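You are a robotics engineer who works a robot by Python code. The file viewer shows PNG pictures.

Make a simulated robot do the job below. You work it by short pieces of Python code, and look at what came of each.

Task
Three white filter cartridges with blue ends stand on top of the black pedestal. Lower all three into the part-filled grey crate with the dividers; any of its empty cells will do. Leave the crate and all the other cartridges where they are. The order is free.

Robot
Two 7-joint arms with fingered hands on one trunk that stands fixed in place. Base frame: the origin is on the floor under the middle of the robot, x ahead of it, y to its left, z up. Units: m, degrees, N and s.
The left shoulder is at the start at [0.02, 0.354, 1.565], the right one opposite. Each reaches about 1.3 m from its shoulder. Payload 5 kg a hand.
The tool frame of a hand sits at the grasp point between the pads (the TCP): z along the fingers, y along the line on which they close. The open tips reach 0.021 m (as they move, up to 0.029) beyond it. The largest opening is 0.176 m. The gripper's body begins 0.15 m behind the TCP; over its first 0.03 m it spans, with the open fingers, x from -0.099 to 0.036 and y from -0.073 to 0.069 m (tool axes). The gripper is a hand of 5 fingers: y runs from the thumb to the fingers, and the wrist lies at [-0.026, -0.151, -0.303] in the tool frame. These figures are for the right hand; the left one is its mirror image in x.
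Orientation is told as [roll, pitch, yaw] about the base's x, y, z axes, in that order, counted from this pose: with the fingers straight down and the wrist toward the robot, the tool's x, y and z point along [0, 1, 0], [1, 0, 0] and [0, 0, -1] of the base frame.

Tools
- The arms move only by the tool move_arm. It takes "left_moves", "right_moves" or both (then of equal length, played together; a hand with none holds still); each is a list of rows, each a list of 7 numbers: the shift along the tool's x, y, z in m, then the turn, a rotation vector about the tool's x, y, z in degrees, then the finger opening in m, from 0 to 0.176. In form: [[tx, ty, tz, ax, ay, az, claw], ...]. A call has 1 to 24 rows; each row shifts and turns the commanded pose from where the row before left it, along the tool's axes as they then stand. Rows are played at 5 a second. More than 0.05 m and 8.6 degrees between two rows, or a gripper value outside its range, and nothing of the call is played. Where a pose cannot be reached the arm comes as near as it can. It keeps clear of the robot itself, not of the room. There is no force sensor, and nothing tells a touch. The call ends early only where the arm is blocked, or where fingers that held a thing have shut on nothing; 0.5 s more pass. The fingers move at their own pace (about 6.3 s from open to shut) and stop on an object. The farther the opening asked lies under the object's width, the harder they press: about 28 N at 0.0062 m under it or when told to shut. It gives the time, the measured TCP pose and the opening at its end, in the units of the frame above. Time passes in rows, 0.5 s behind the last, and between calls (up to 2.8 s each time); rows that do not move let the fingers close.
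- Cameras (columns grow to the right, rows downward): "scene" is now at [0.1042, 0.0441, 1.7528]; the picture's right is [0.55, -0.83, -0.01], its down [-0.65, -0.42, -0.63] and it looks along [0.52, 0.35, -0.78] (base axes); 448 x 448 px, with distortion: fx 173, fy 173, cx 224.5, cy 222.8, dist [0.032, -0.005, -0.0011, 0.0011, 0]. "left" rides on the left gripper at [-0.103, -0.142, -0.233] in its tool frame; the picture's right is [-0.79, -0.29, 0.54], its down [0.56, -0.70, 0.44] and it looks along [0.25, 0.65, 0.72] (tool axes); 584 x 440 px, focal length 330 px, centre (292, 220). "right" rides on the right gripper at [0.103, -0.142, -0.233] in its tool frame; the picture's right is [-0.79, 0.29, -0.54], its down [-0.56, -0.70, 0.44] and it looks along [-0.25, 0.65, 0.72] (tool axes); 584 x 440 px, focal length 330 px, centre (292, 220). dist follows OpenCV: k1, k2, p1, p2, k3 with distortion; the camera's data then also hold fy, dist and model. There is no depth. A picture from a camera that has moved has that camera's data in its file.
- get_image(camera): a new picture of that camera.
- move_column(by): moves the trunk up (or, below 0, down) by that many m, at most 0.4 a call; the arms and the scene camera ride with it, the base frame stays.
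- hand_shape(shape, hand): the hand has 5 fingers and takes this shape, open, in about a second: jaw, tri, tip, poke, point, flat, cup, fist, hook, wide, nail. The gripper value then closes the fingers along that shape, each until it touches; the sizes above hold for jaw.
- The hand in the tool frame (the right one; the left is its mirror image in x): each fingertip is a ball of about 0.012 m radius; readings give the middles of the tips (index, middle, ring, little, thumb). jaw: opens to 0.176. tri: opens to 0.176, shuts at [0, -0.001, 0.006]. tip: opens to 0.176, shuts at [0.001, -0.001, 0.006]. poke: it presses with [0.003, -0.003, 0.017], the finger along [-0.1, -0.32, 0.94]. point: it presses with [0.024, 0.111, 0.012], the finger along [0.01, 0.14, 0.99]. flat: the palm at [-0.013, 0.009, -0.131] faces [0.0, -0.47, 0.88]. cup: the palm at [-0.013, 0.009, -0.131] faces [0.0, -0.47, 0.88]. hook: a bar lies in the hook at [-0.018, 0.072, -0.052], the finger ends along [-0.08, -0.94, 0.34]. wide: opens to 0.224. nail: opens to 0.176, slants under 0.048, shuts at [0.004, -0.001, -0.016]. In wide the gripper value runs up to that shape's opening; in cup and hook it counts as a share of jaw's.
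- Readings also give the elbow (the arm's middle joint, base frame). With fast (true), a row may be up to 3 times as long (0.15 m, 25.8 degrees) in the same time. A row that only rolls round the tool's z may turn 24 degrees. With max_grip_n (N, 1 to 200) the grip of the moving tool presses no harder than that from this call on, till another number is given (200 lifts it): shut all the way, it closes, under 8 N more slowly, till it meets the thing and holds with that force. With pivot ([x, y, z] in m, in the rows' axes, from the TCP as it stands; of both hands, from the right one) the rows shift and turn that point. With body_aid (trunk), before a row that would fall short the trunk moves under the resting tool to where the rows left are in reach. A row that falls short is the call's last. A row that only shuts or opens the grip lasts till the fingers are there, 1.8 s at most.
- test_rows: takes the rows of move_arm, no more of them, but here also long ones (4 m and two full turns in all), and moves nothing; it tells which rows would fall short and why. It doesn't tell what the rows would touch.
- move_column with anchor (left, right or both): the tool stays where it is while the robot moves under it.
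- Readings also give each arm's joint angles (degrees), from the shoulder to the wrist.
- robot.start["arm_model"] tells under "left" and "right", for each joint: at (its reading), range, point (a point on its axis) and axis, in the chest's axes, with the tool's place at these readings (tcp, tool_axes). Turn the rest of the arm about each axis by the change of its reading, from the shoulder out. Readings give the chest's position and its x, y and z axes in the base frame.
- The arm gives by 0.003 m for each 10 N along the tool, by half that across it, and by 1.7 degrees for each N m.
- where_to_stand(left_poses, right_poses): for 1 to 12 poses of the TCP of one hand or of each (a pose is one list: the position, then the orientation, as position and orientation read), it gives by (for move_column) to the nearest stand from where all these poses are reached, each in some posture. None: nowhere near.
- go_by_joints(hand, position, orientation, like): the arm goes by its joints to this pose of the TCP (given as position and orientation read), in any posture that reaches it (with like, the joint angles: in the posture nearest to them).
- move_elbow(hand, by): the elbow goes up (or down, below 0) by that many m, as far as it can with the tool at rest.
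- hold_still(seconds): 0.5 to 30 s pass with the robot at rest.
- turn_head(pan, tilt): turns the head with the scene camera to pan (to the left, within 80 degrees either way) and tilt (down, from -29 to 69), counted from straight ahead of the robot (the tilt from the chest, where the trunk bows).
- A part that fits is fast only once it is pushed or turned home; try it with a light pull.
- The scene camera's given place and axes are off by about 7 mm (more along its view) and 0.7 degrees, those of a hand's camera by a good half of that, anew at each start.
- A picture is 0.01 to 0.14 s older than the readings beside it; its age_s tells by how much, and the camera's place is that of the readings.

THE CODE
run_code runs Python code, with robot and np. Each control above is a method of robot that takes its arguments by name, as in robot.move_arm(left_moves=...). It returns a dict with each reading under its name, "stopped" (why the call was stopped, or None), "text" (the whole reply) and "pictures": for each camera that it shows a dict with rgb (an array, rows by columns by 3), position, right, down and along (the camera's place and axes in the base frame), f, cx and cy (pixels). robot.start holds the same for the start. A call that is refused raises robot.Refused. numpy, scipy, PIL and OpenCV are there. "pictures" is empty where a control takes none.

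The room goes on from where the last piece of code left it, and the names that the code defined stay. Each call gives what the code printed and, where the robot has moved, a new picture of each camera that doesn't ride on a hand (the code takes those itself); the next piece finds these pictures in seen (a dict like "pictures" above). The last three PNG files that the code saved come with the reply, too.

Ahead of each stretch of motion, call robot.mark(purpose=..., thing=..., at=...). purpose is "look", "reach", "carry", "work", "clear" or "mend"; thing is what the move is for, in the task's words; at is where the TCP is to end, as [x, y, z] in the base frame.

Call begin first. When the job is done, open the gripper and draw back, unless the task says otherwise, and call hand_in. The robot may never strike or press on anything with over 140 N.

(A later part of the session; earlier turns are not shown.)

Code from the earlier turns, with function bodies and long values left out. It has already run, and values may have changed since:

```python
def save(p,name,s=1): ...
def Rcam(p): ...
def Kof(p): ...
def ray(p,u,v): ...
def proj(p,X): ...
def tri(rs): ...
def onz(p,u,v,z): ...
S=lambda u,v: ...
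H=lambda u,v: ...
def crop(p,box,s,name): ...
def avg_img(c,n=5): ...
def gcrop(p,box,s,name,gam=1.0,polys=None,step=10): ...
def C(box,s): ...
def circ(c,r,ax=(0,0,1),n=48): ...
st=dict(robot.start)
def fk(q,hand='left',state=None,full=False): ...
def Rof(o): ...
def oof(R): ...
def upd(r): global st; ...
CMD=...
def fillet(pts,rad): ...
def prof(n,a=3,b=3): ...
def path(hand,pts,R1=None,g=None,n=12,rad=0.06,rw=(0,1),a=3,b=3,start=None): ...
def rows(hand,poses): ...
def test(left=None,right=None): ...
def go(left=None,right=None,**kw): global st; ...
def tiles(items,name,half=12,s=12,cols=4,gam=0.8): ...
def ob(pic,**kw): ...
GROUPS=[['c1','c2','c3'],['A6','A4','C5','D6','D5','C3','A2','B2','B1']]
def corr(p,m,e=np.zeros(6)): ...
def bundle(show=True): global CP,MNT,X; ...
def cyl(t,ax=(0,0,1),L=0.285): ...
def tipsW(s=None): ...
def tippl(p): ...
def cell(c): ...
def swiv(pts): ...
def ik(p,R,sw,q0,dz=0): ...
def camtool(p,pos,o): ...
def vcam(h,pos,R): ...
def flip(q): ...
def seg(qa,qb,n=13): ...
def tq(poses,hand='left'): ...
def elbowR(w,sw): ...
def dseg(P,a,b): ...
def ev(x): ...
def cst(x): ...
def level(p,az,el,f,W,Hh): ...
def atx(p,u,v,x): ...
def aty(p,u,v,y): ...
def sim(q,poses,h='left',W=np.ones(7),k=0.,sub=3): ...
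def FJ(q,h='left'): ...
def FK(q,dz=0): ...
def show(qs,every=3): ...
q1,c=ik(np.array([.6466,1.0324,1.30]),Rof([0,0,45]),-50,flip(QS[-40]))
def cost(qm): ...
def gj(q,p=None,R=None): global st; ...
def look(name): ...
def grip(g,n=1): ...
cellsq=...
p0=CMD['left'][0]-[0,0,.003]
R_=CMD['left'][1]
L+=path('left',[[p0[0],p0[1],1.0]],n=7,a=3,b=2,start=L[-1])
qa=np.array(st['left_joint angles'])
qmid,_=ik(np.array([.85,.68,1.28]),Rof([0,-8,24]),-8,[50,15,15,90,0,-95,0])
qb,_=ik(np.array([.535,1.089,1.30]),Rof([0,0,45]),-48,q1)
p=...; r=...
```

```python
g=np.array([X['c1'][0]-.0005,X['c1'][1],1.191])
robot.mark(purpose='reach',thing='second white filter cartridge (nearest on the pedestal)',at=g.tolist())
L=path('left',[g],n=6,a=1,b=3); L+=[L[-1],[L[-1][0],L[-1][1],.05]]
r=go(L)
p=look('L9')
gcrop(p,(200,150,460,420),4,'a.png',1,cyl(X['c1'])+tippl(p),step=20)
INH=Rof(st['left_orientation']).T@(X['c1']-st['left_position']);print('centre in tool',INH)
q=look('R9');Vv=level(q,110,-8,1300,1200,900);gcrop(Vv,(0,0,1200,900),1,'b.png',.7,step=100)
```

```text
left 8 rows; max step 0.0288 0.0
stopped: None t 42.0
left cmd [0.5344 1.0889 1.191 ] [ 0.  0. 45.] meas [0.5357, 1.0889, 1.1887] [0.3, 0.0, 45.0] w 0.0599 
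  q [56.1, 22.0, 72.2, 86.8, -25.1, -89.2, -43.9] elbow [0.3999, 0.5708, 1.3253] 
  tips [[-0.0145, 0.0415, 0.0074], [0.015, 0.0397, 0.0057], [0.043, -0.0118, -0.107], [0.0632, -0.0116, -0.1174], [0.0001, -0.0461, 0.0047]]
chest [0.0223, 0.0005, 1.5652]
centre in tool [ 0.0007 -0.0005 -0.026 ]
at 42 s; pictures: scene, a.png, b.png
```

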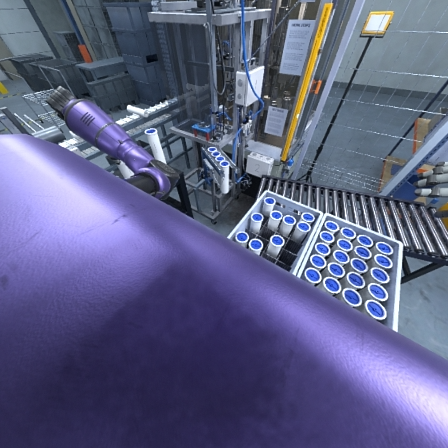

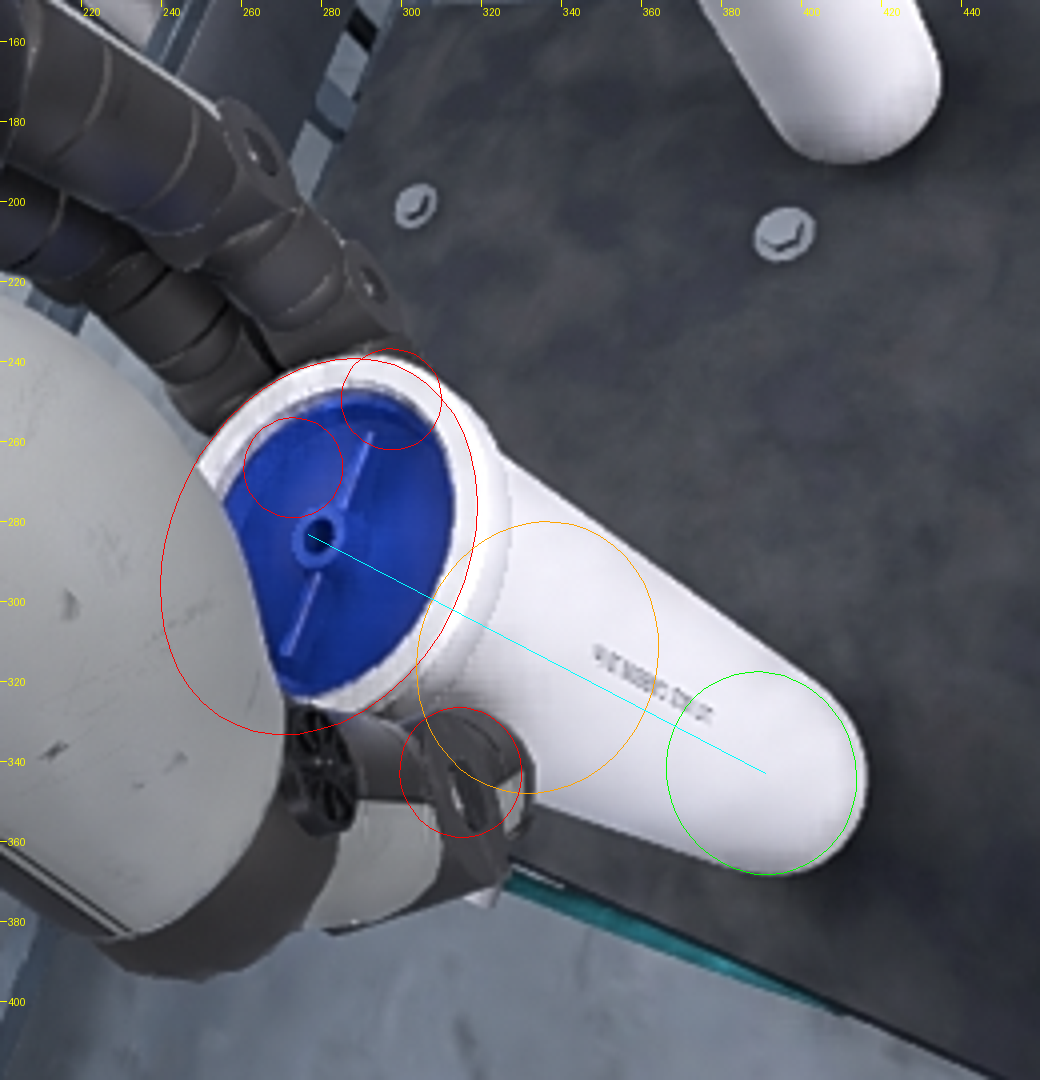

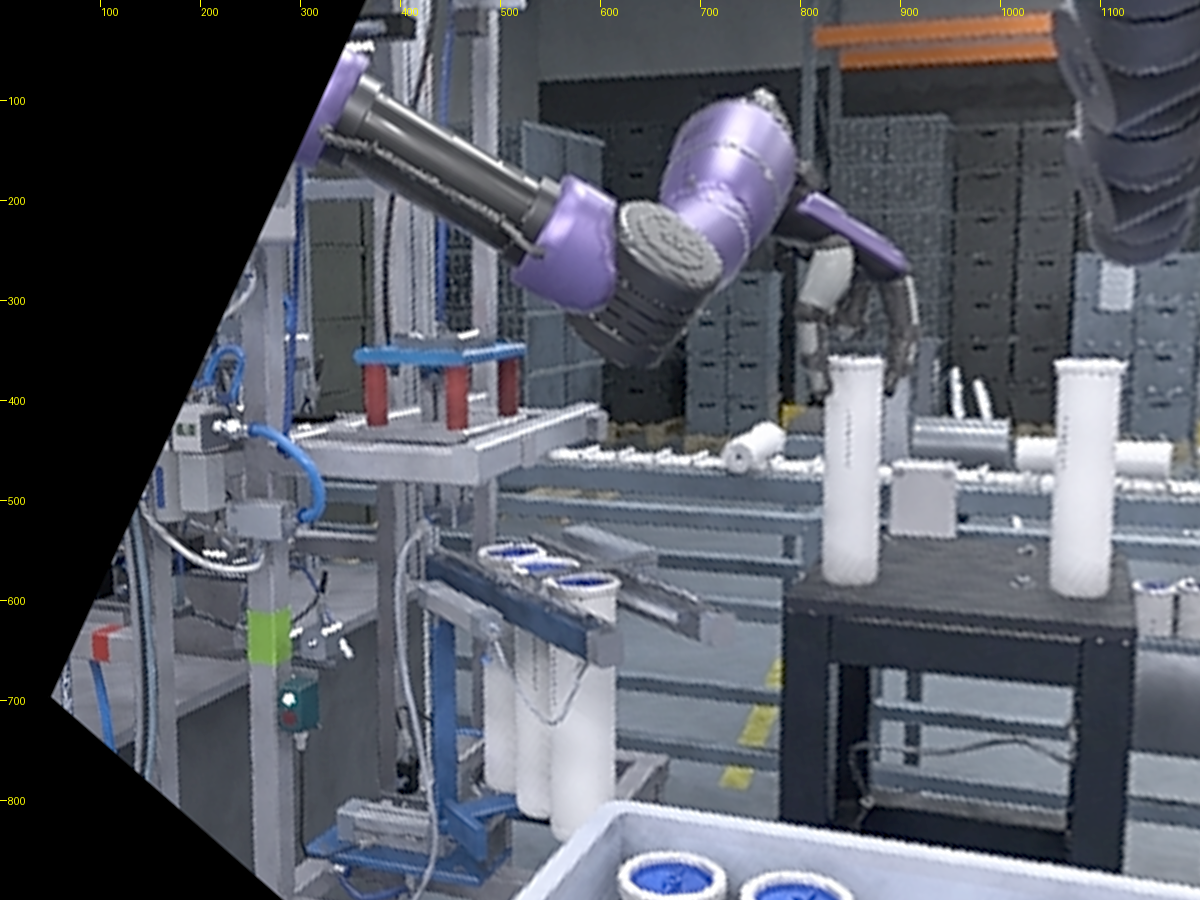

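```python
for yaw in [-70,-78]:
  for z in [1.205,.865]:
    for sw in [25,40,55]:
        q,_=ik(np.r_[cell('C4'),z],Rof([0,0,yaw]),sw,[50,15,-30,90,60,-80,-20]);f=FJ(q);c=vcam('left',f[0],f[1])
        print(yaw,z,sw,q.round(0),f[2][3].round(2),dseg(c['position'],f[2][3],f[2][5]))
p0=CMD['left'][0]
tgt=np.r_[cell('C4')+[.001,.0],1.205]
L=path('left',[p0+[0,0,.07],[.80,.72,1.255],[tgt[0],.17,1.24],tgt],Rof([0,0,-76]),n=28,rad=[.055,.3,.06],rw=(.04,1),a=4,b=3)
rows('left',L); print(tq(L[1::2]+[[np.r_[tgt[:2],.863],L[-1][1],.05]]))
L=path('left',[p0+[0,0,.06],[.76,.72,1.25],tgt+[0,.04,.02],tgt],Rof([0,0,-76]),n=24,rad=[.055,.35,.04],rw=(.03,1),a=3,b=2)
rows('left',L); print([l[0].round(2).tolist() for l in L])
```

```text
-70 1.205 25 [ 49.  11. -24.  87.  55. -96. -32.] [0.43 0.43 1.26] [0.1003]
-70 1.205 40 [ 54.  19. -37.  87.  65. -87. -26.] [0.44 0.5  1.3 ] [0.1157]
-70 1.205 55 [ 62.  27. -51.  87.  75. -77. -23.] [0.45 0.55 1.36] [0.1275]
-70 0.865 25 [ 35.   9. -28.  67.  51. -70. -53.] [0.34 0.41 1.17] [0.1127]
-70 0.865 40 [ 39.  15. -42.  67.  61. -63. -48.] [0.37 0.46 1.2 ] [0.124]
-70 0.865 55 [ 46.  21. -56.  67.  71. -55. -44.] [0.39 0.5  1.24] [0.1332]
-78 1.205 25 [ 51.  10. -24.  83.  59. -98. -40.] [0.44 0.43 1.27] [0.0846]
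-78 1.205 40 [ 56.  19. -37.  83.  70. -89. -35.] [0.45 0.49 1.31] [0.1013]
-78 1.205 55 [ 63.  25. -52.  83.  80. -79. -33.] [0.46 0.54 1.37] [0.115]
-78 0.865 25 [ 37.   8. -28.  62.  54. -73. -62.] [0.36 0.41 1.18] [0.1025]
-78 0.865 40 [ 42.  14. -42.  62.  65. -66. -58.] [0.38 0.45 1.21] [0.1141]
-78 0.865 55 [ 47.  19. -56.  62.  77. -59. -55.] [0.41 0.49 1.25] [0.1245]
left 28 rows; max step 0.0457 5.2
OK
left 24 rows; max step 0.0509 5.87
[[0.53, 1.09, 1.2], [0.54, 1.08, 1.22], [0.55, 1.06, 1.25], [0.58, 1.02, 1.25], [0.6, 0.98, 1.25], [0.63, 0.93, 1.25], [0.66, 0.89, 1.25], [0.68, 0.84, 1.25], [0.7, 0.8, 1.25], [0.72, 0.75, 1.25], [0.74, 0.7, 1.25], [0.75, 0.65, 1.25], [0.76, 0.6, 1.24], [0.77, 0.55, 1.24], [0.78, 0.5, 1.24], [0.78, 0.45, 1.24], [0.79, 0.4, 1.24], [0.79, 0.35, 1.23], [0.8, 0.3, 1.23], [0.8, 0.25, 1.23], [0.8, 0.2, 1.23], [0.81, 0.15, 1.22], [0.81, 0.12, 1.21], [0.81, 0.11, 1.2]]
at 42 s; pictures: scene
```

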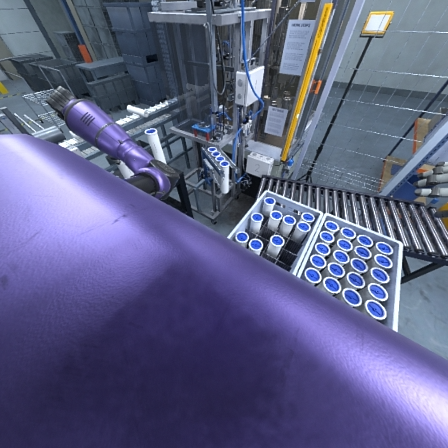

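```python
tgt=np.r_[cell('C4')+[.001,.0],1.22]
L=path('left',[p0+[0,0,.055],[.75,.72,1.25],tgt],Rof([0,0,-76]),n=24,rad=[.055,.38],rw=(.03,1),a=2.5,b=2)
rw=np.array(rows('left',L));t=tq(L[1::2]+[[np.r_[tgt[:2],.863],L[-1][1],.05]]);print(t)
if t=='OK' and np.linalg.norm(rw[:,:3],axis=1).max()<.05:
    robot.mark(purpose='carry',thing='second white filter cartridge, to an empty cell of the grey crate',at=tgt.tolist())
    r=go(L)
    p=look('L10');q=look('R10')
    top=np.array(st['left_position'])+Rof(st['left_orientation'])@[-.001,-.001,-.025];print(top)
    gcrop(p,(200,150,584,440),3.5,'a.png',.8,cyl(top)+cellsq('C4',.789)+[(X[k],'red') for k in GROUPS[1]],step=20)
    gcrop(q,(0,100,400,440),3,'b.png',.8,cyl(top)+cellsq('C4',.789)+[(X[k],'red') for k in GROUPS[1]],step=20)
```

```text
left 24 rows; max step 0.0498 5.81
OK
left 24 rows; max step 0.0498 5.81
stopped: stopped in row 1 (left hand): the arm was blocked; the commanded pose is now the measured one t 44.5
time_s: 44.5
left_position: [0.5353, 1.0873, 1.1889]
left_orientation: [1.2, 0.6, 45.1]
left_gripper_width: 0.0586
left_shape: tri
left_fingertips: [[-0.0151, 0.04, 0.0073], [0.0161, 0.0398, 0.0066], [0.0438, -0.0079, -0.1149], [0.0652, -0.01, -0.1232], [0.0001, -0.0461, 0.0047]]
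left_joint angles: [26.8, 35.8, 51.9, 86.8, 7.1, -94.3, -12.9]
left_elbow: [0.2157, 0.6682, 1.2292]
right_position: [0.8618, -0.2913, 1.2949]
right_orientation: [-29.5, -35.9, 122.5]
right_gripper_width: 0.1755
right_shape: jaw
right_fingertips: [[0.0099, 0.0995, 0.0061], [-0.0193, 0.1004, 0.006], [-0.0483, 0.101, -0.0004], [-0.075, 0.0976, -0.0317], [0.0005, -0.1005, 0.0037]]
right_joint angles: [65.7, 32.9, -45.1, 47.7, 132.4, -95.6, -108.7]
right_elbow: [0.4288, -0.6035, 1.4086]
left joints allow a turn about the tool's z of: [90.0, -120.0]
trunk travel left (down, up): [-0.722, 0.079]
chest position: [0.023, -0.0015, 1.564]
chest axes: [[0.9999, 0.0, -0.0163], [0.0, 1.0, 0.0005], [0.0163, -0.0005, 0.9999]]
head pan, tilt: [34.3, 51.0]
stopped in row 1 (left hand): the arm was blocked; the commanded pose is now the measured one
left cmd [0.808 0.107 1.22 ] [  0.   0. -76.] meas [0.5353, 1.0873, 1.1889] [1.2, 0.6, 45.1] w 0.0586 
  q [26.8, 35.8, 51.9, 86.8, 7.1, -94.3, -12.9] elbow [0.2157, 0.6682, 1.2292] 
  tips [[-0.0151, 0.04, 0.0073], [0.0161, 0.0398, 0.0066], [0.0438, -0.0079, -0.1149], [0.0652, -0.01, -0.1232], [0.0001, -0.0461, 0.0047]]
chest [0.023, -0.0015, 1.564]
[0.5359 1.0857 1.2139]
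at 45 s; pictures: scene, a.png, b.png
```

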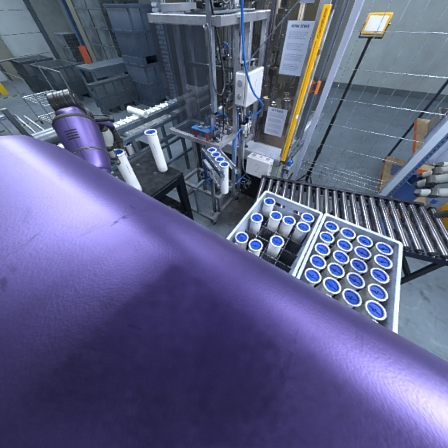

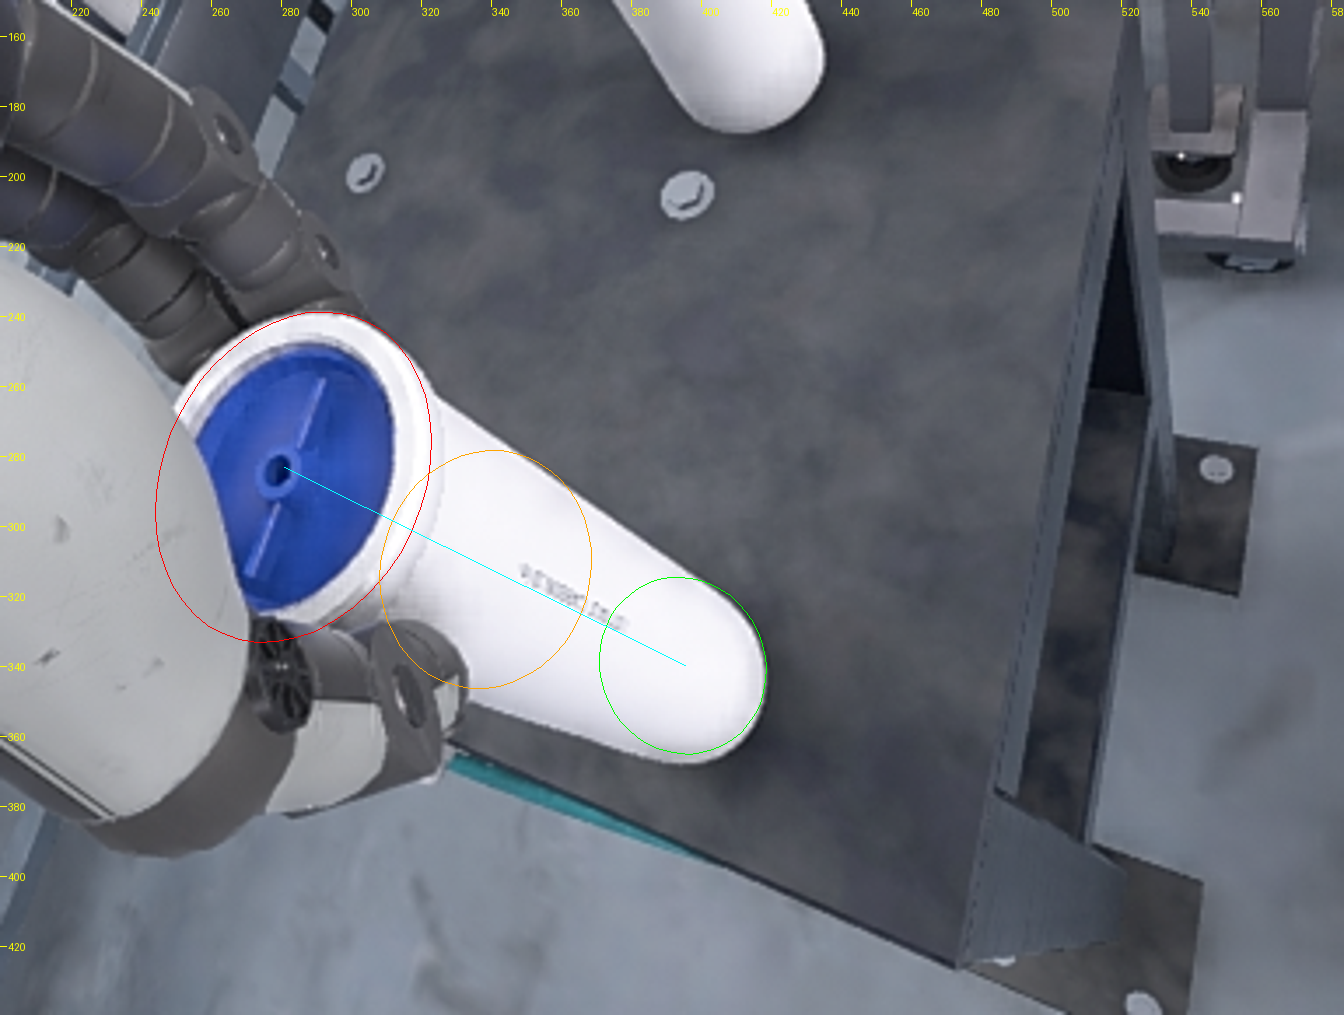

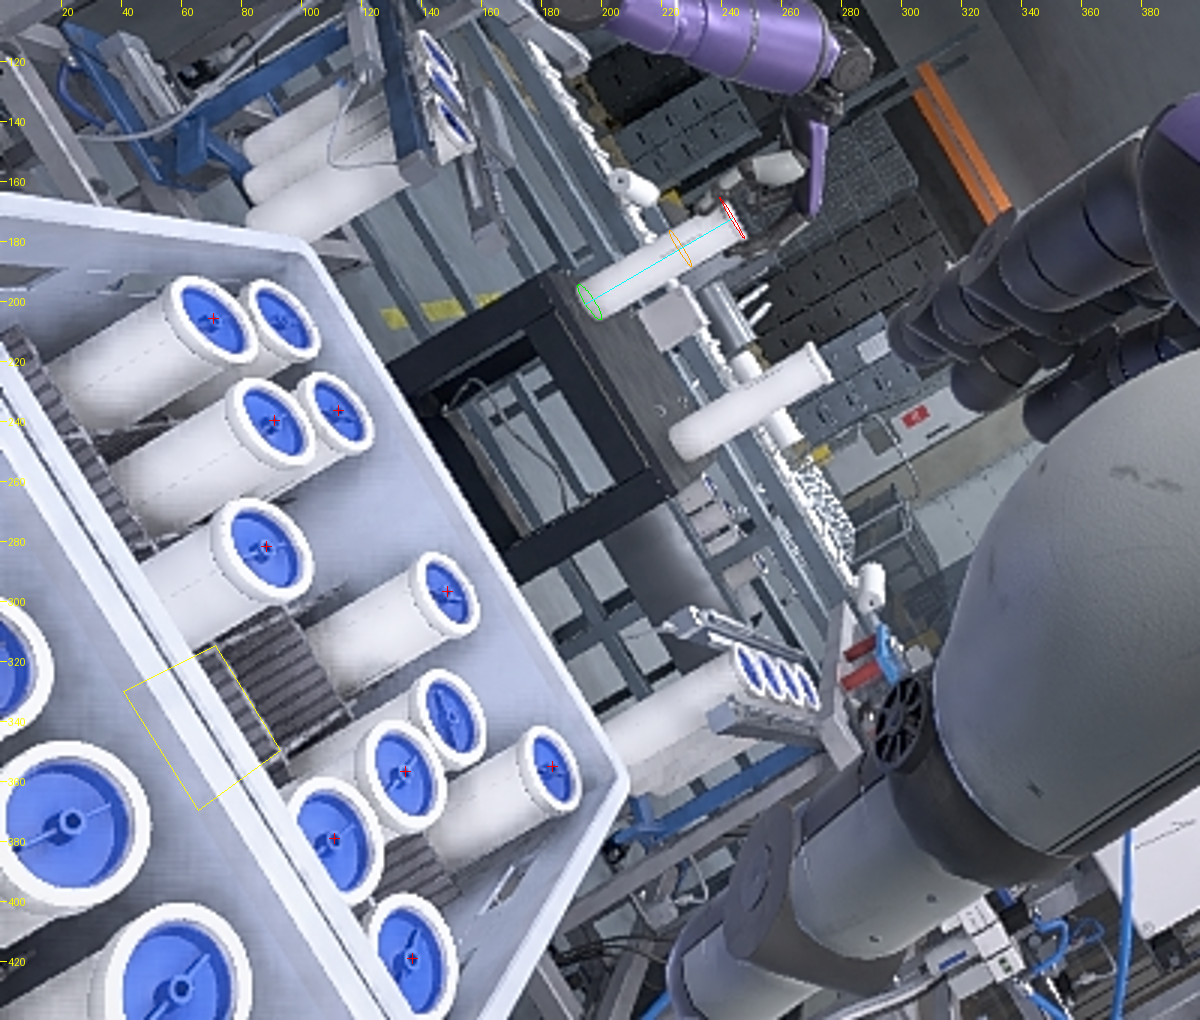

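```python
CMD['left']=[np.array(st['left_position']),Rof(st['left_orientation']),.05]
Vv=level(CP['R10'],113,-4,2200,1200,1000);gcrop(Vv,(0,0,1200,1000),1,'a.png',.7,step=100)
Vv0=level(CP['R9'],113,-4,2200,1200,1000);gcrop(Vv0,(0,0,1200,1000),1,'b.png',.7,step=100)
qn=np.array(st['left_joint angles']);print(swiv(FJ(qn)[2]))
for sw in [10,0,-5,-10,-20,-30,-45,-60]:
    q,_=ik(CMD['left'][0],CMD['left'][1],sw,qn);print(sw,q.round(1),fk(q,full=True)[2][3])
```

```text
-1.1356002233653895
10 [ 19.8  40.6  47.8  86.8  15.2 -92.9  -5. ] [0.1652 0.6989 1.2322]
0 [ 26.2  36.3  51.4  86.8   7.7 -94.3 -12. ] [0.2105 0.6721 1.2282]
-5 [ 29.4  34.3  53.3  86.8   3.9 -94.6 -15.6] [0.2333 0.6589 1.2297]
-10 [ 32.6  32.3  55.2  86.8   0.1 -94.8 -19.1] [0.256  0.646  1.2334]
-20 [ 39.1  28.8  59.5  86.8  -7.5 -94.3 -26.3] [0.3005 0.6215 1.2476]
-30 [ 45.6  25.6  64.   86.8 -14.9 -92.9 -33.3] [0.3426 0.5992 1.2703]
-45 [ 55.6  21.8  71.2  86.8 -25.7 -89.2 -43.3] [0.3983 0.5716 1.3189]
-60 [ 65.8  19.3  78.9  86.8 -35.7 -83.8 -52.5] [0.442  0.5524 1.3819]
at 45 s; pictures: a.png, b.png
```

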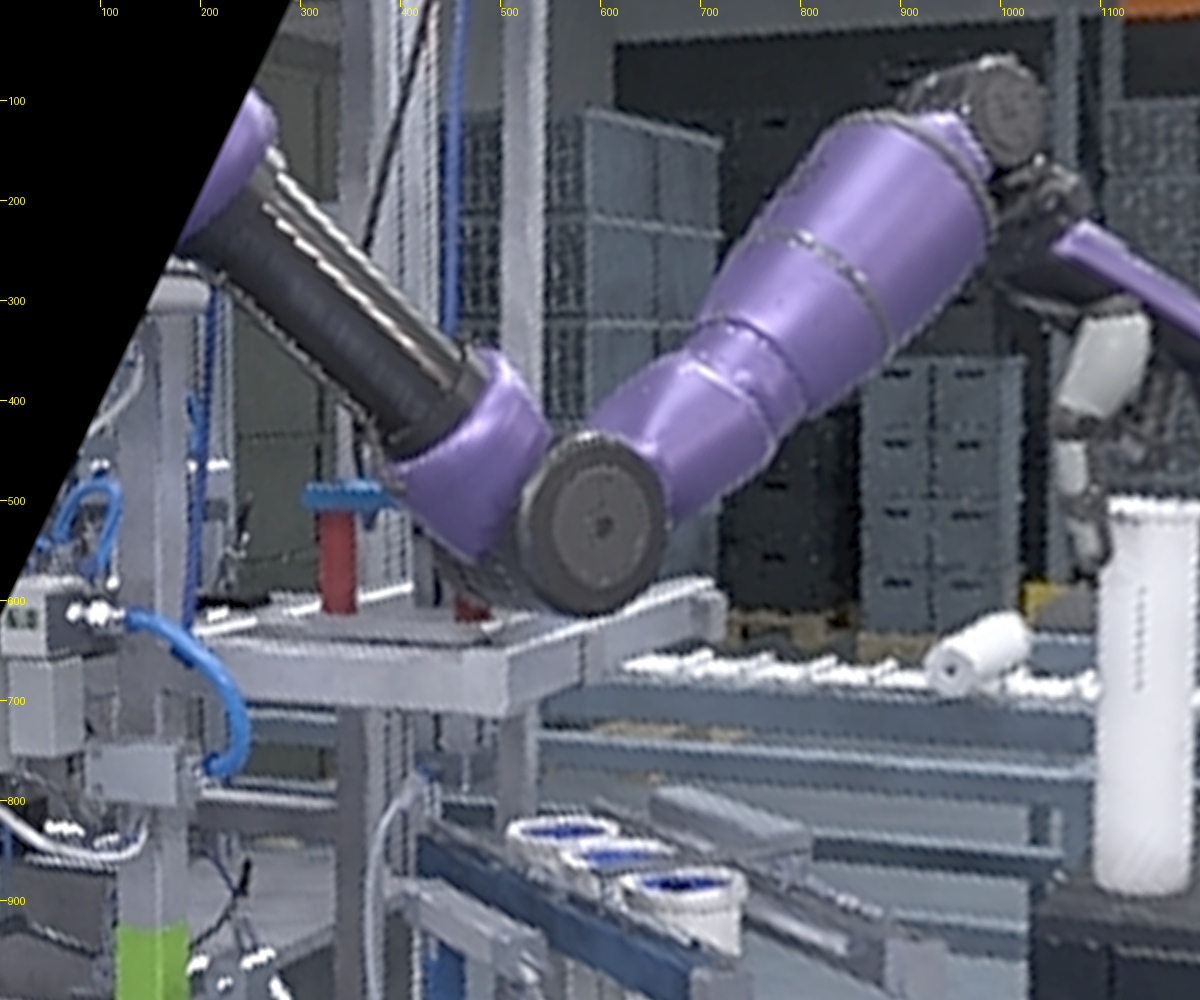

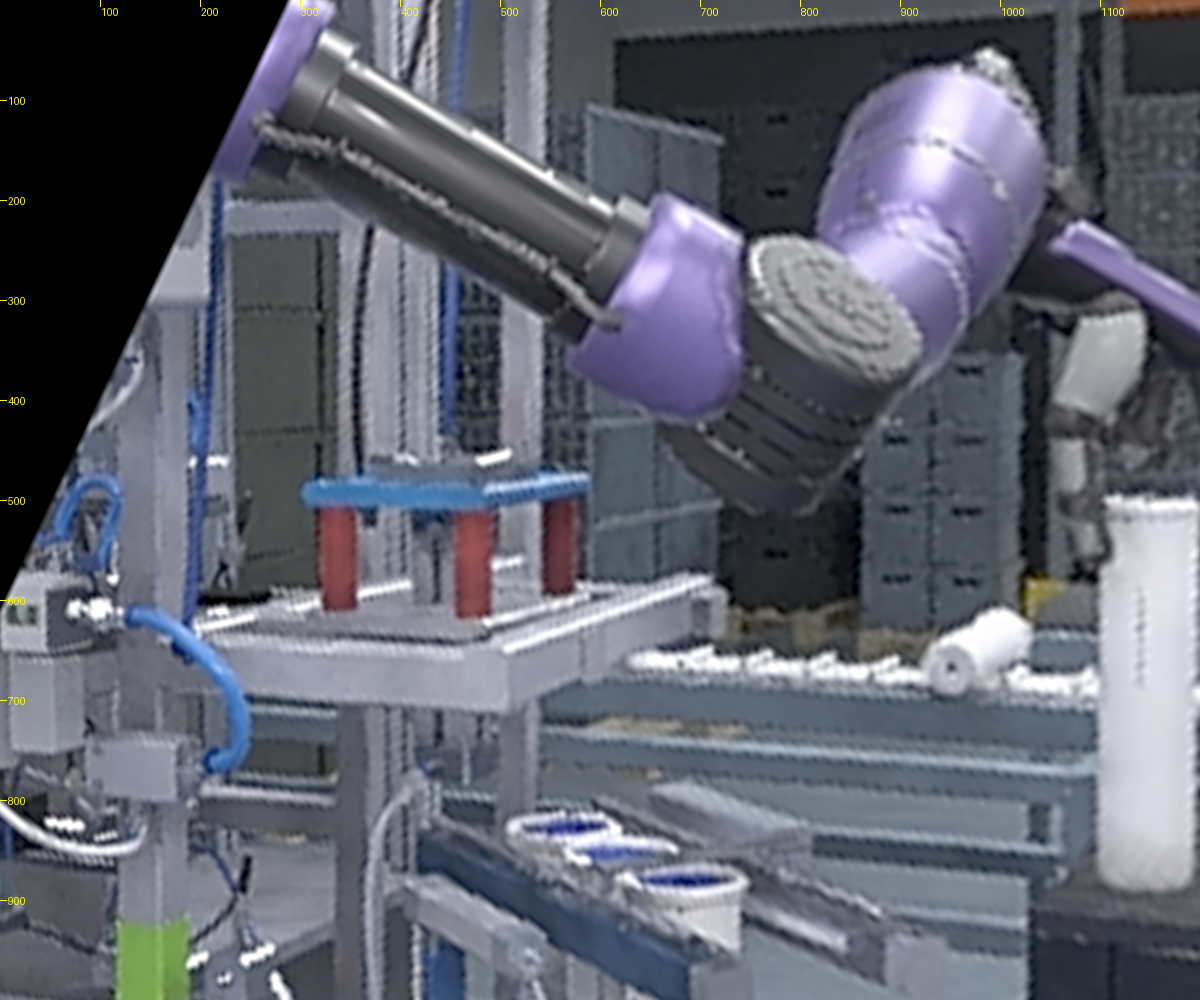

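```python
p0=CMD['left'][0]
for end,yaw in [([.66,1.01,1.25],38),([.93,.68,1.25],20)]:
    L=path('left',[p0+[.004,-.003,.05],end],Rof([0,0,yaw]),n=8 if end[0]<.7 else 17,rad=[.045],rw=(0,1),a=3,b=2)
    qs=sim(qn,L);show(qs,1 if end[0]<.7 else 2);test(L)
L=path('left',[p0+[0,0,.055],[.75,.72,1.25],tgt],Rof([0,0,-76]),n=24,rad=[.055,.38],rw=(.03,1),a=2.5,b=2);test(L)
```

```text
0 [0.54 1.09 1.2 ] [ 27.  36.  52.  87.   7. -95. -13.] sw -1 el [0.23 0.67 1.23]
   1 [0.54 1.09 1.21] [ 28.  37.  51.  87.   7. -96. -13.] sw -1 el [0.24 0.68 1.24]
   2 [0.55 1.08 1.23] [ 30.  38.  49.  87.   8. -98. -13.] sw -1 el [0.25 0.68 1.25]
   3 [0.58 1.06 1.24] [ 32.  37.  47.  87.   8. -98. -12.] sw -1 el [0.26 0.68 1.25]
   4 [0.61 1.04 1.24] [ 34.  37.  44.  86.   7. -98. -11.] sw -1 el [0.27 0.67 1.25]
   5 [0.63 1.03 1.25] [ 36.  36.  41.  86.   7. -98. -10.] sw -1 el [0.29 0.66 1.26]
   6 [0.65 1.01 1.25] [ 37.  35.  40.  85.   7. -97. -10.] sw -1 el [0.3  0.66 1.26]
   7 [0.66 1.01 1.25] [ 37.  35.  39.  85.   7. -97. -10.] sw -1 el [0.3  0.66 1.26]
left 8 rows; max step 0.0339 1.37
every row is in reach
left fingertips at the last pose, as now bent (base frame): [[0.7, 1.024, 1.245], [0.68, 1.048, 1.245], [0.625, 1.041, 1.366], [0.61, 1.057, 1.375], [0.623, 0.983, 1.247]]
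   1 [0.54 1.08 1.22] [ 28.  37.  51.  87.   8. -97. -13.] sw -1 el [0.24 0.68 1.24]
   3 [0.58 1.04 1.24] [  32.   36.   46.   90.    7. -100.  -12.] sw -1 el [0.26 0.67 1.24]
   5 [0.64 0.98 1.24] [  34.   33.   40.   91.    6. -100.   -9.] sw 0 el [0.29 0.64 1.24]
   7 [0.7  0.92 1.24] [  37.   29.   34.   91.    5. -100.   -8.] sw 0 el [0.32 0.62 1.24]
   9 [0.76 0.86 1.25] [ 40.  26.  29.  90.   4. -99.  -6.] sw 0 el [0.35 0.59 1.24]
   11 [0.82 0.8  1.25] [ 44.  23.  24.  87.   3. -98.  -5.] sw 0 el [0.37 0.56 1.25]
   13 [0.88 0.74 1.25] [ 47.  20.  19.  83.   1. -96.  -3.] sw -1 el [0.4  0.53 1.27]
   15 [0.92 0.69 1.25] [ 51.  17.  15.  78.   0. -93.  -3.] sw -1 el [0.43 0.51 1.28]
   16 [0.93 0.68 1.25] [ 51.  17.  15.  77.   0. -93.  -2.] sw -1 el [0.43 0.5  1.29]
left 17 rows; max step 0.0419 1.76
every row is in reach
left fingertips at the last pose, as now bent (base frame): [[0.971, 0.681, 1.248], [0.96, 0.709, 1.248], [0.905, 0.72, 1.369], [0.896, 0.739, 1.377], [0.885, 0.665, 1.249]]
left 24 rows; max step 0.0497 5.81
every row is in reach
left fingertips at the last pose, as now bent (base frame): [[0.802, 0.066, 1.217], [0.832, 0.074, 1.218], [0.847, 0.127, 1.339], [0.867, 0.134, 1.348], [0.796, 0.153, 1.219]]
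at 45 s; pictures: scene
```

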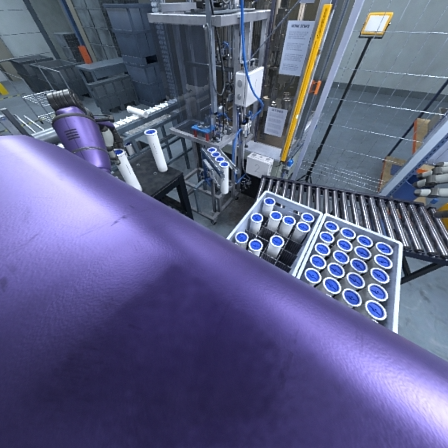

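```python
L=path('left',[p0+[.016,-.013,.055],[.92,.68,1.265]],Rof([0,0,20]),n=17,rad=[.05],rw=(0,1),a=4,b=2)
show(sim(qn,L),4)
robot.mark(purpose='mend',thing='second white filter cartridge; elbow drawn away from the machine',at=[.92,.68,1.265])
r=go(L)
if not r['stopped']:
    q=look('R11');p=look('L11')
    top=np.array(st['left_position'])+Rof(st['left_orientation'])@[-.001,-.001,-.025];print(top)
    gcrop(p,(200,150,584,440),3,'a.png',1,cyl(top),step=20)
    gcrop(q,(0,0,400,440),2.5,'b.png',.8,cyl(top),step=20)
```

```text
3 [0.57 1.05 1.24] [  31.   37.   46.   89.    7. -100.  -12.] sw -1 el [0.26 0.67 1.25]
   7 [0.69 0.93 1.25] [  37.   30.   35.   92.    6. -101.   -8.] sw 0 el [0.31 0.62 1.24]
   11 [0.81 0.8  1.26] [  44.   24.   24.   89.    3. -100.   -5.] sw 0 el [0.37 0.57 1.25]
   15 [0.91 0.69 1.26] [ 51.  17.  15.  80.   1. -95.  -3.] sw -1 el [0.43 0.51 1.29]
   16 [0.92 0.68 1.26] [ 51.  17.  15.  79.   1. -95.  -2.] sw -1 el [0.43 0.51 1.29]
left 17 rows; max step 0.0427 1.83
stopped: None t 48.4
left cmd [0.92  0.68  1.265] [ 0.  0. 20.] meas [0.9187, 0.6813, 1.2683] [0.1, -0.2, 19.7] w 0.0585 
  q [51.2, 17.3, 14.8, 79.6, 1.0, -94.9, -2.6] elbow [0.4129, 0.5096, 1.2941] 
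  tips [[-0.0151, 0.04, 0.0073], [0.0161, 0.0398, 0.0066], [0.0438, -0.0079, -0.1149], [0.0652, -0.01, -0.1232], [0.0001, -0.0461, 0.0047]]
chest [0.0223, -0.0014, 1.5654]
[0.918  0.68   1.2933]
at 48 s; pictures: scene, a.png, b.png
```

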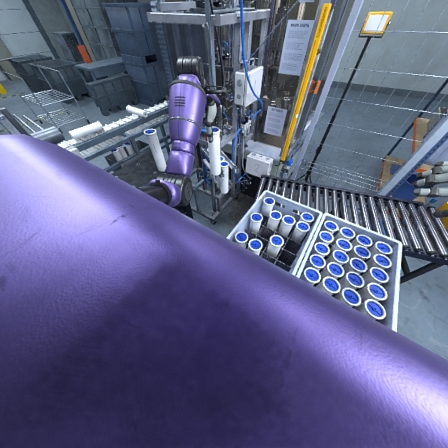

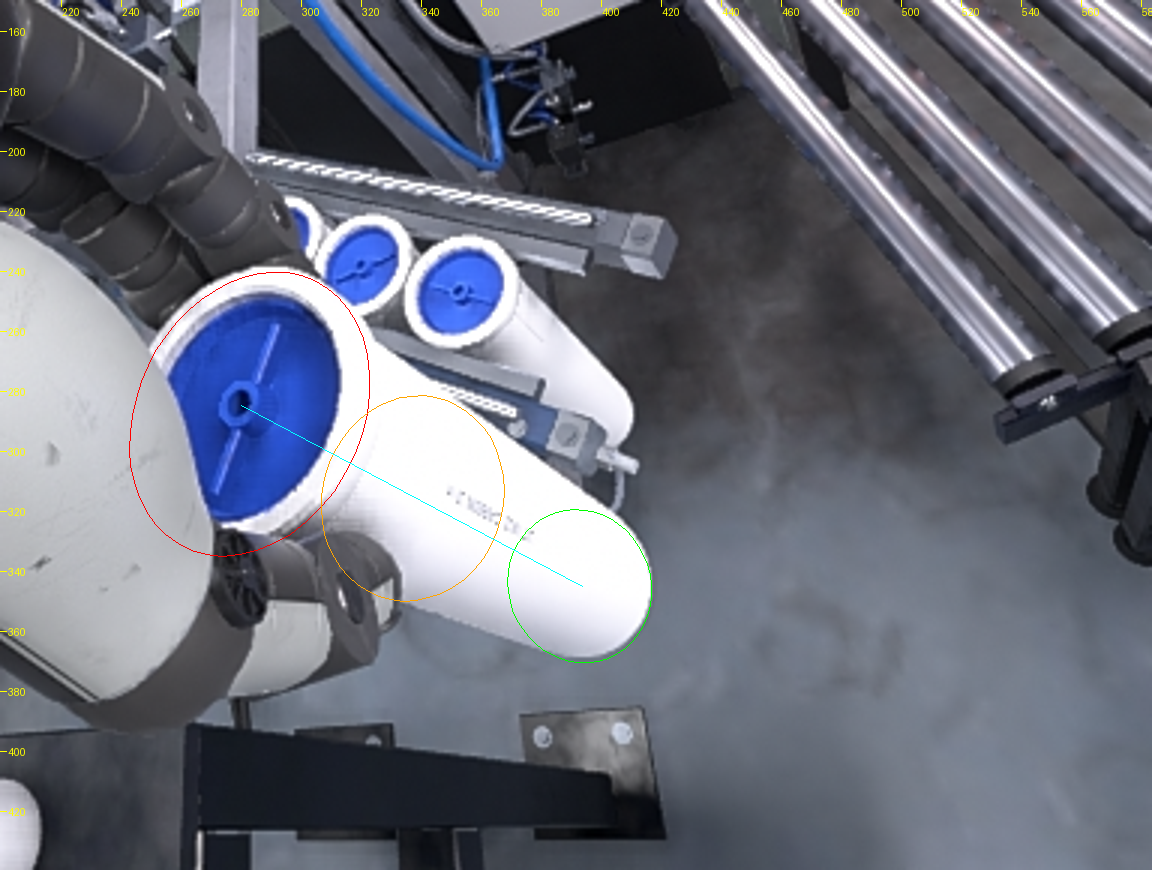

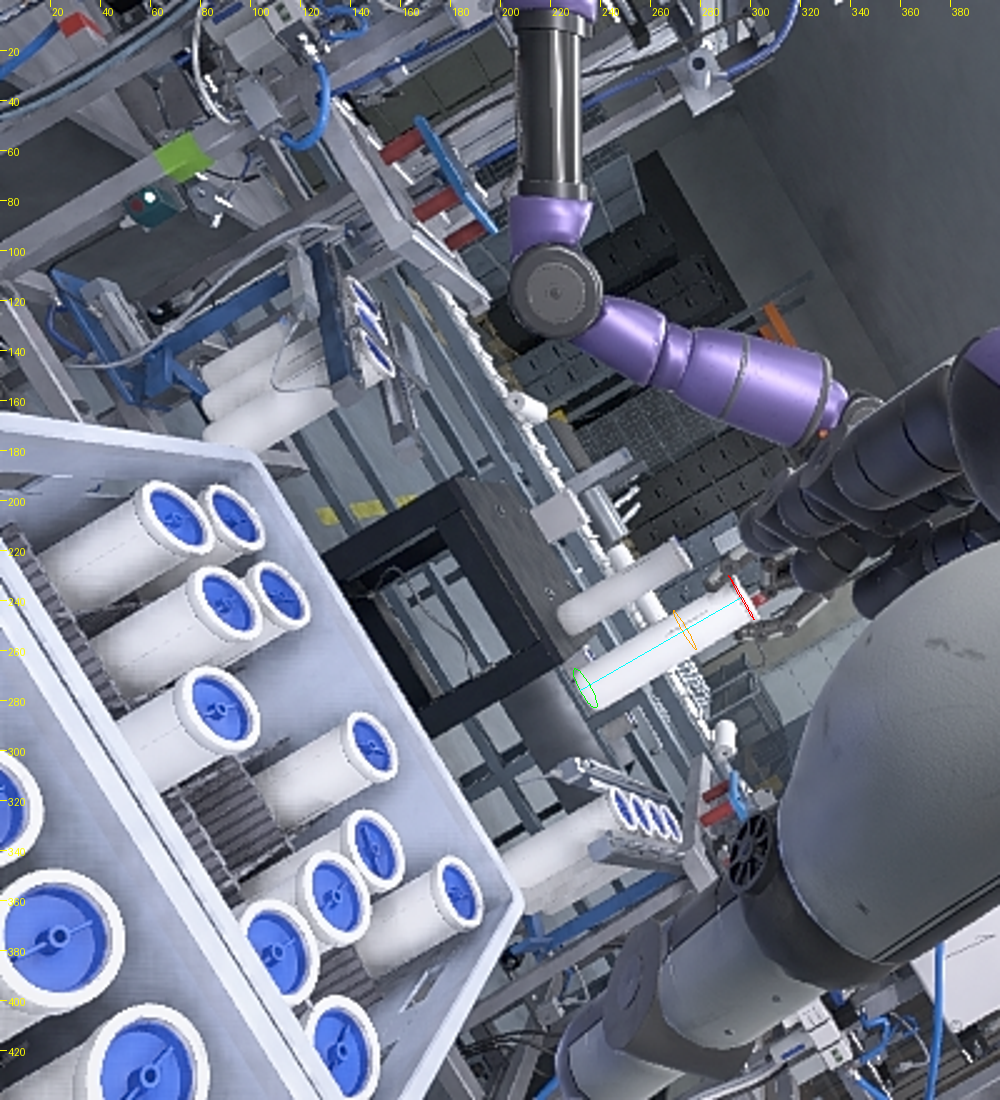

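```python
BOX=np.array([[[-1,.59,0],[.215,1.07,1.15]],[[-1,.70,0],[.165,1.0,1.28]],[[-1,.78,0],[.12,1.2,2.2]],[[-1,.56,0],[.05,1.2,2.2]],[[.2,.55,0],[.41,.9,1.02]],[[.2,.63,0],[.5,.8,1.01]]])
def dbox(P):
    P=np.atleast_2d(P); return np.linalg.norm(np.maximum(0,np.maximum(BOX[None,:,0]-P[:,None],P[:,None]-BOX[None,:,1])),axis=2).min()
def clear(q):
    _,_,Pt,J=FJ(q);Pt=Pt-[.018,0,0];s,e,w=Pt[1],Pt[3],Pt[5];ax=J[3:,3];t=np.linspace(0,1,10)[:,None]
    rim=np.vstack([circ(e+k*ax,.057,ax+1e-6,12) for k in(-.08,0,.08)])
    return min(dbox(rim),dbox(s+(e-s)*(.3+.6*t))-.06,dbox(e+(w-e)*(.2+.8*t))-.07)
print('at the block',clear(qn),' at the earlier mid pose',clear([39.0,47.0,-11.3,98.8,28.8,-88.1,32.6]))
def sweep(poses,sws,q):
    for ps in poses:
        out=[];qq=q
        for i,sw in enumerate(sws):
            qq,_=ik(ps[0],ps[1],sw,qq);out.append(f'{sw}:{clear(qq):.2f}/j2 {qq[1]:.0f}/j6 {qq[5]:.0f}')
            if i==0:q=qq
        print(ps[0].round(2),oof(ps[1]).round(0),' '.join(out))
tgt=np.r_[cell('C4')+[.001,.0],1.205]
L=path('left',[[.92,.36,1.25],tgt],Rof([0,0,-76]),n=20,rad=[.25],rw=(0.0,1),a=2,b=3)
sweep(L[::3]+[[np.r_[tgt[:2],z],L[-1][1],0] for z in(1.2,1.0,.863)],[0,20,40,60,90],st['left_joint angles'])
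test(L+[[np.r_[tgt[:2],.863],L[-1][1],.05]])
```

```text
at the block 0.0  at the earlier mid pose 0.03374210521652127
[0.92 0.67 1.26] [ 0.  0. 19.] 0:0.12/j2 17/j6 -95 20:0.10/j2 30/j6 -93 40:0.07/j2 42/j6 -87 60:0.05/j2 52/j6 -78 90:0.03/j2 60/j6 -62
[0.92 0.58 1.26] [0. 0. 4.] 0:0.13/j2 14/j6 -97 20:0.10/j2 27/j6 -93 40:0.07/j2 39/j6 -86 60:0.05/j2 50/j6 -76 90:0.04/j2 58/j6 -58
[0.91 0.48 1.25] [  0.   0. -13.] 0:0.14/j2 11/j6 -100 20:0.11/j2 24/j6 -94 40:0.08/j2 36/j6 -85 60:0.06/j2 47/j6 -74 90:0.05/j2 55/j6 -55
[0.9  0.38 1.24] [  0.   0. -29.] 0:0.15/j2 7/j6 -103 20:0.12/j2 20/j6 -95 40:0.09/j2 33/j6 -85 60:0.07/j2 43/j6 -73 90:0.06/j2 51/j6 -52
[0.87 0.28 1.23] [  0.   0. -46.] 0:0.16/j2 3/j6 -105 20:0.13/j2 16/j6 -97 40:0.10/j2 28/j6 -86 60:0.09/j2 39/j6 -73 90:0.08/j2 45/j6 -52
[0.84 0.18 1.22] [  0.   0. -63.] 0:0.17/j2 -1/j6 -108 20:0.14/j2 12/j6 -99 40:0.12/j2 23/j6 -87 60:0.10/j2 33/j6 -73 90:0.10/j2 39/j6 -52
[0.81 0.11 1.21] [  0.   0. -75.] 0:0.18/j2 -5/j6 -110 20:0.15/j2 8/j6 -100 40:0.13/j2 19/j6 -88 60:0.12/j2 28/j6 -75 90:0.11/j2 34/j6 -54
[0.81 0.11 1.2 ] [  0.   0. -76.] 0:0.18/j2 -5/j6 -110 20:0.15/j2 8/j6 -100 40:0.13/j2 19/j6 -88 60:0.12/j2 28/j6 -74 90:0.11/j2 33/j6 -54
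[0.81 0.11 1.  ] [  0.   0. -76.] 0:0.17/j2 -4/j6 -94 20:0.15/j2 7/j6 -86 40:0.13/j2 17/j6 -75 60:0.12/j2 25/j6 -63 90:0.12/j2 29/j6 -44
[0.81 0.11 0.86] [  0.   0. -76.] 0:0.17/j2 -4/j6 -82 20:0.14/j2 6/j6 -74 40:0.13/j2 14/j6 -65 60:0.12/j2 20/j6 -55 90:0.13/j2 24/j6 -39
left 21 rows; max step 0.342 5.56
every row is in reach
left fingertips at the last pose, as now bent (base frame): [[0.806, 0.065, 0.862], [0.836, 0.073, 0.862], [0.85, 0.126, 0.983], [0.87, 0.133, 0.992], [0.799, 0.152, 0.864]]
at 48 s; pictures: scene
```

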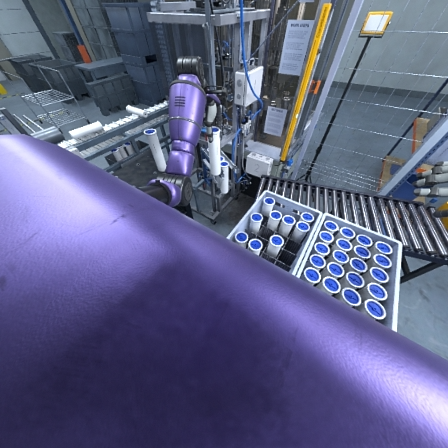

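```python
L=path('left',[[.92,.36,1.25],tgt],Rof([0,0,-76]),n=19,rad=[.25],rw=(0.0,1),a=2,b=3)
robot.mark(purpose='carry',thing='second white filter cartridge, to an empty cell of the grey crate',at=tgt.tolist())
r=go(L)
p=look('L12');q=look('R12');s_=look('S12')
top=np.array(st['left_position'])+Rof(st['left_orientation'])@[-.001,-.001,-.025];print(top)
gcrop(p,(200,150,584,440),3.5,'a.png',.8,cyl(top)+cellsq('C4',.789)+[(X[k],'red') for k in GROUPS[1]]+[(circ(np.r_[top[:2],.789],.0345),'magenta')],step=20)
gcrop(q,(0,160,340,400),4,'b.png',.8,cyl(top)+cellsq('C4',.789)+[(X[k],'red') for k in GROUPS[1]],step=20)
```

```text
left 19 rows; max step 0.0365 5.9
stopped: None t 52.6
left cmd [0.808 0.107 1.205] [  0.   0. -76.] meas [0.8075, 0.1059, 1.2082] [0.6, 0.1, -76.1] w 0.0583 
  q [52.5, 14.3, -30.0, 84.7, 62.5, -93.7, -35.4] elbow [0.4281, 0.4574, 1.2903] 
  tips [[-0.0151, 0.04, 0.0073], [0.0144, 0.0389, 0.0061], [0.0437, -0.0078, -0.1147], [0.0652, -0.01, -0.1232], [0.0011, -0.047, 0.0052]]
chest [0.0238, -0.0001, 1.5636]
[0.806  0.1065 1.2332]
at 53 s; pictures: scene, a.png, b.png
```

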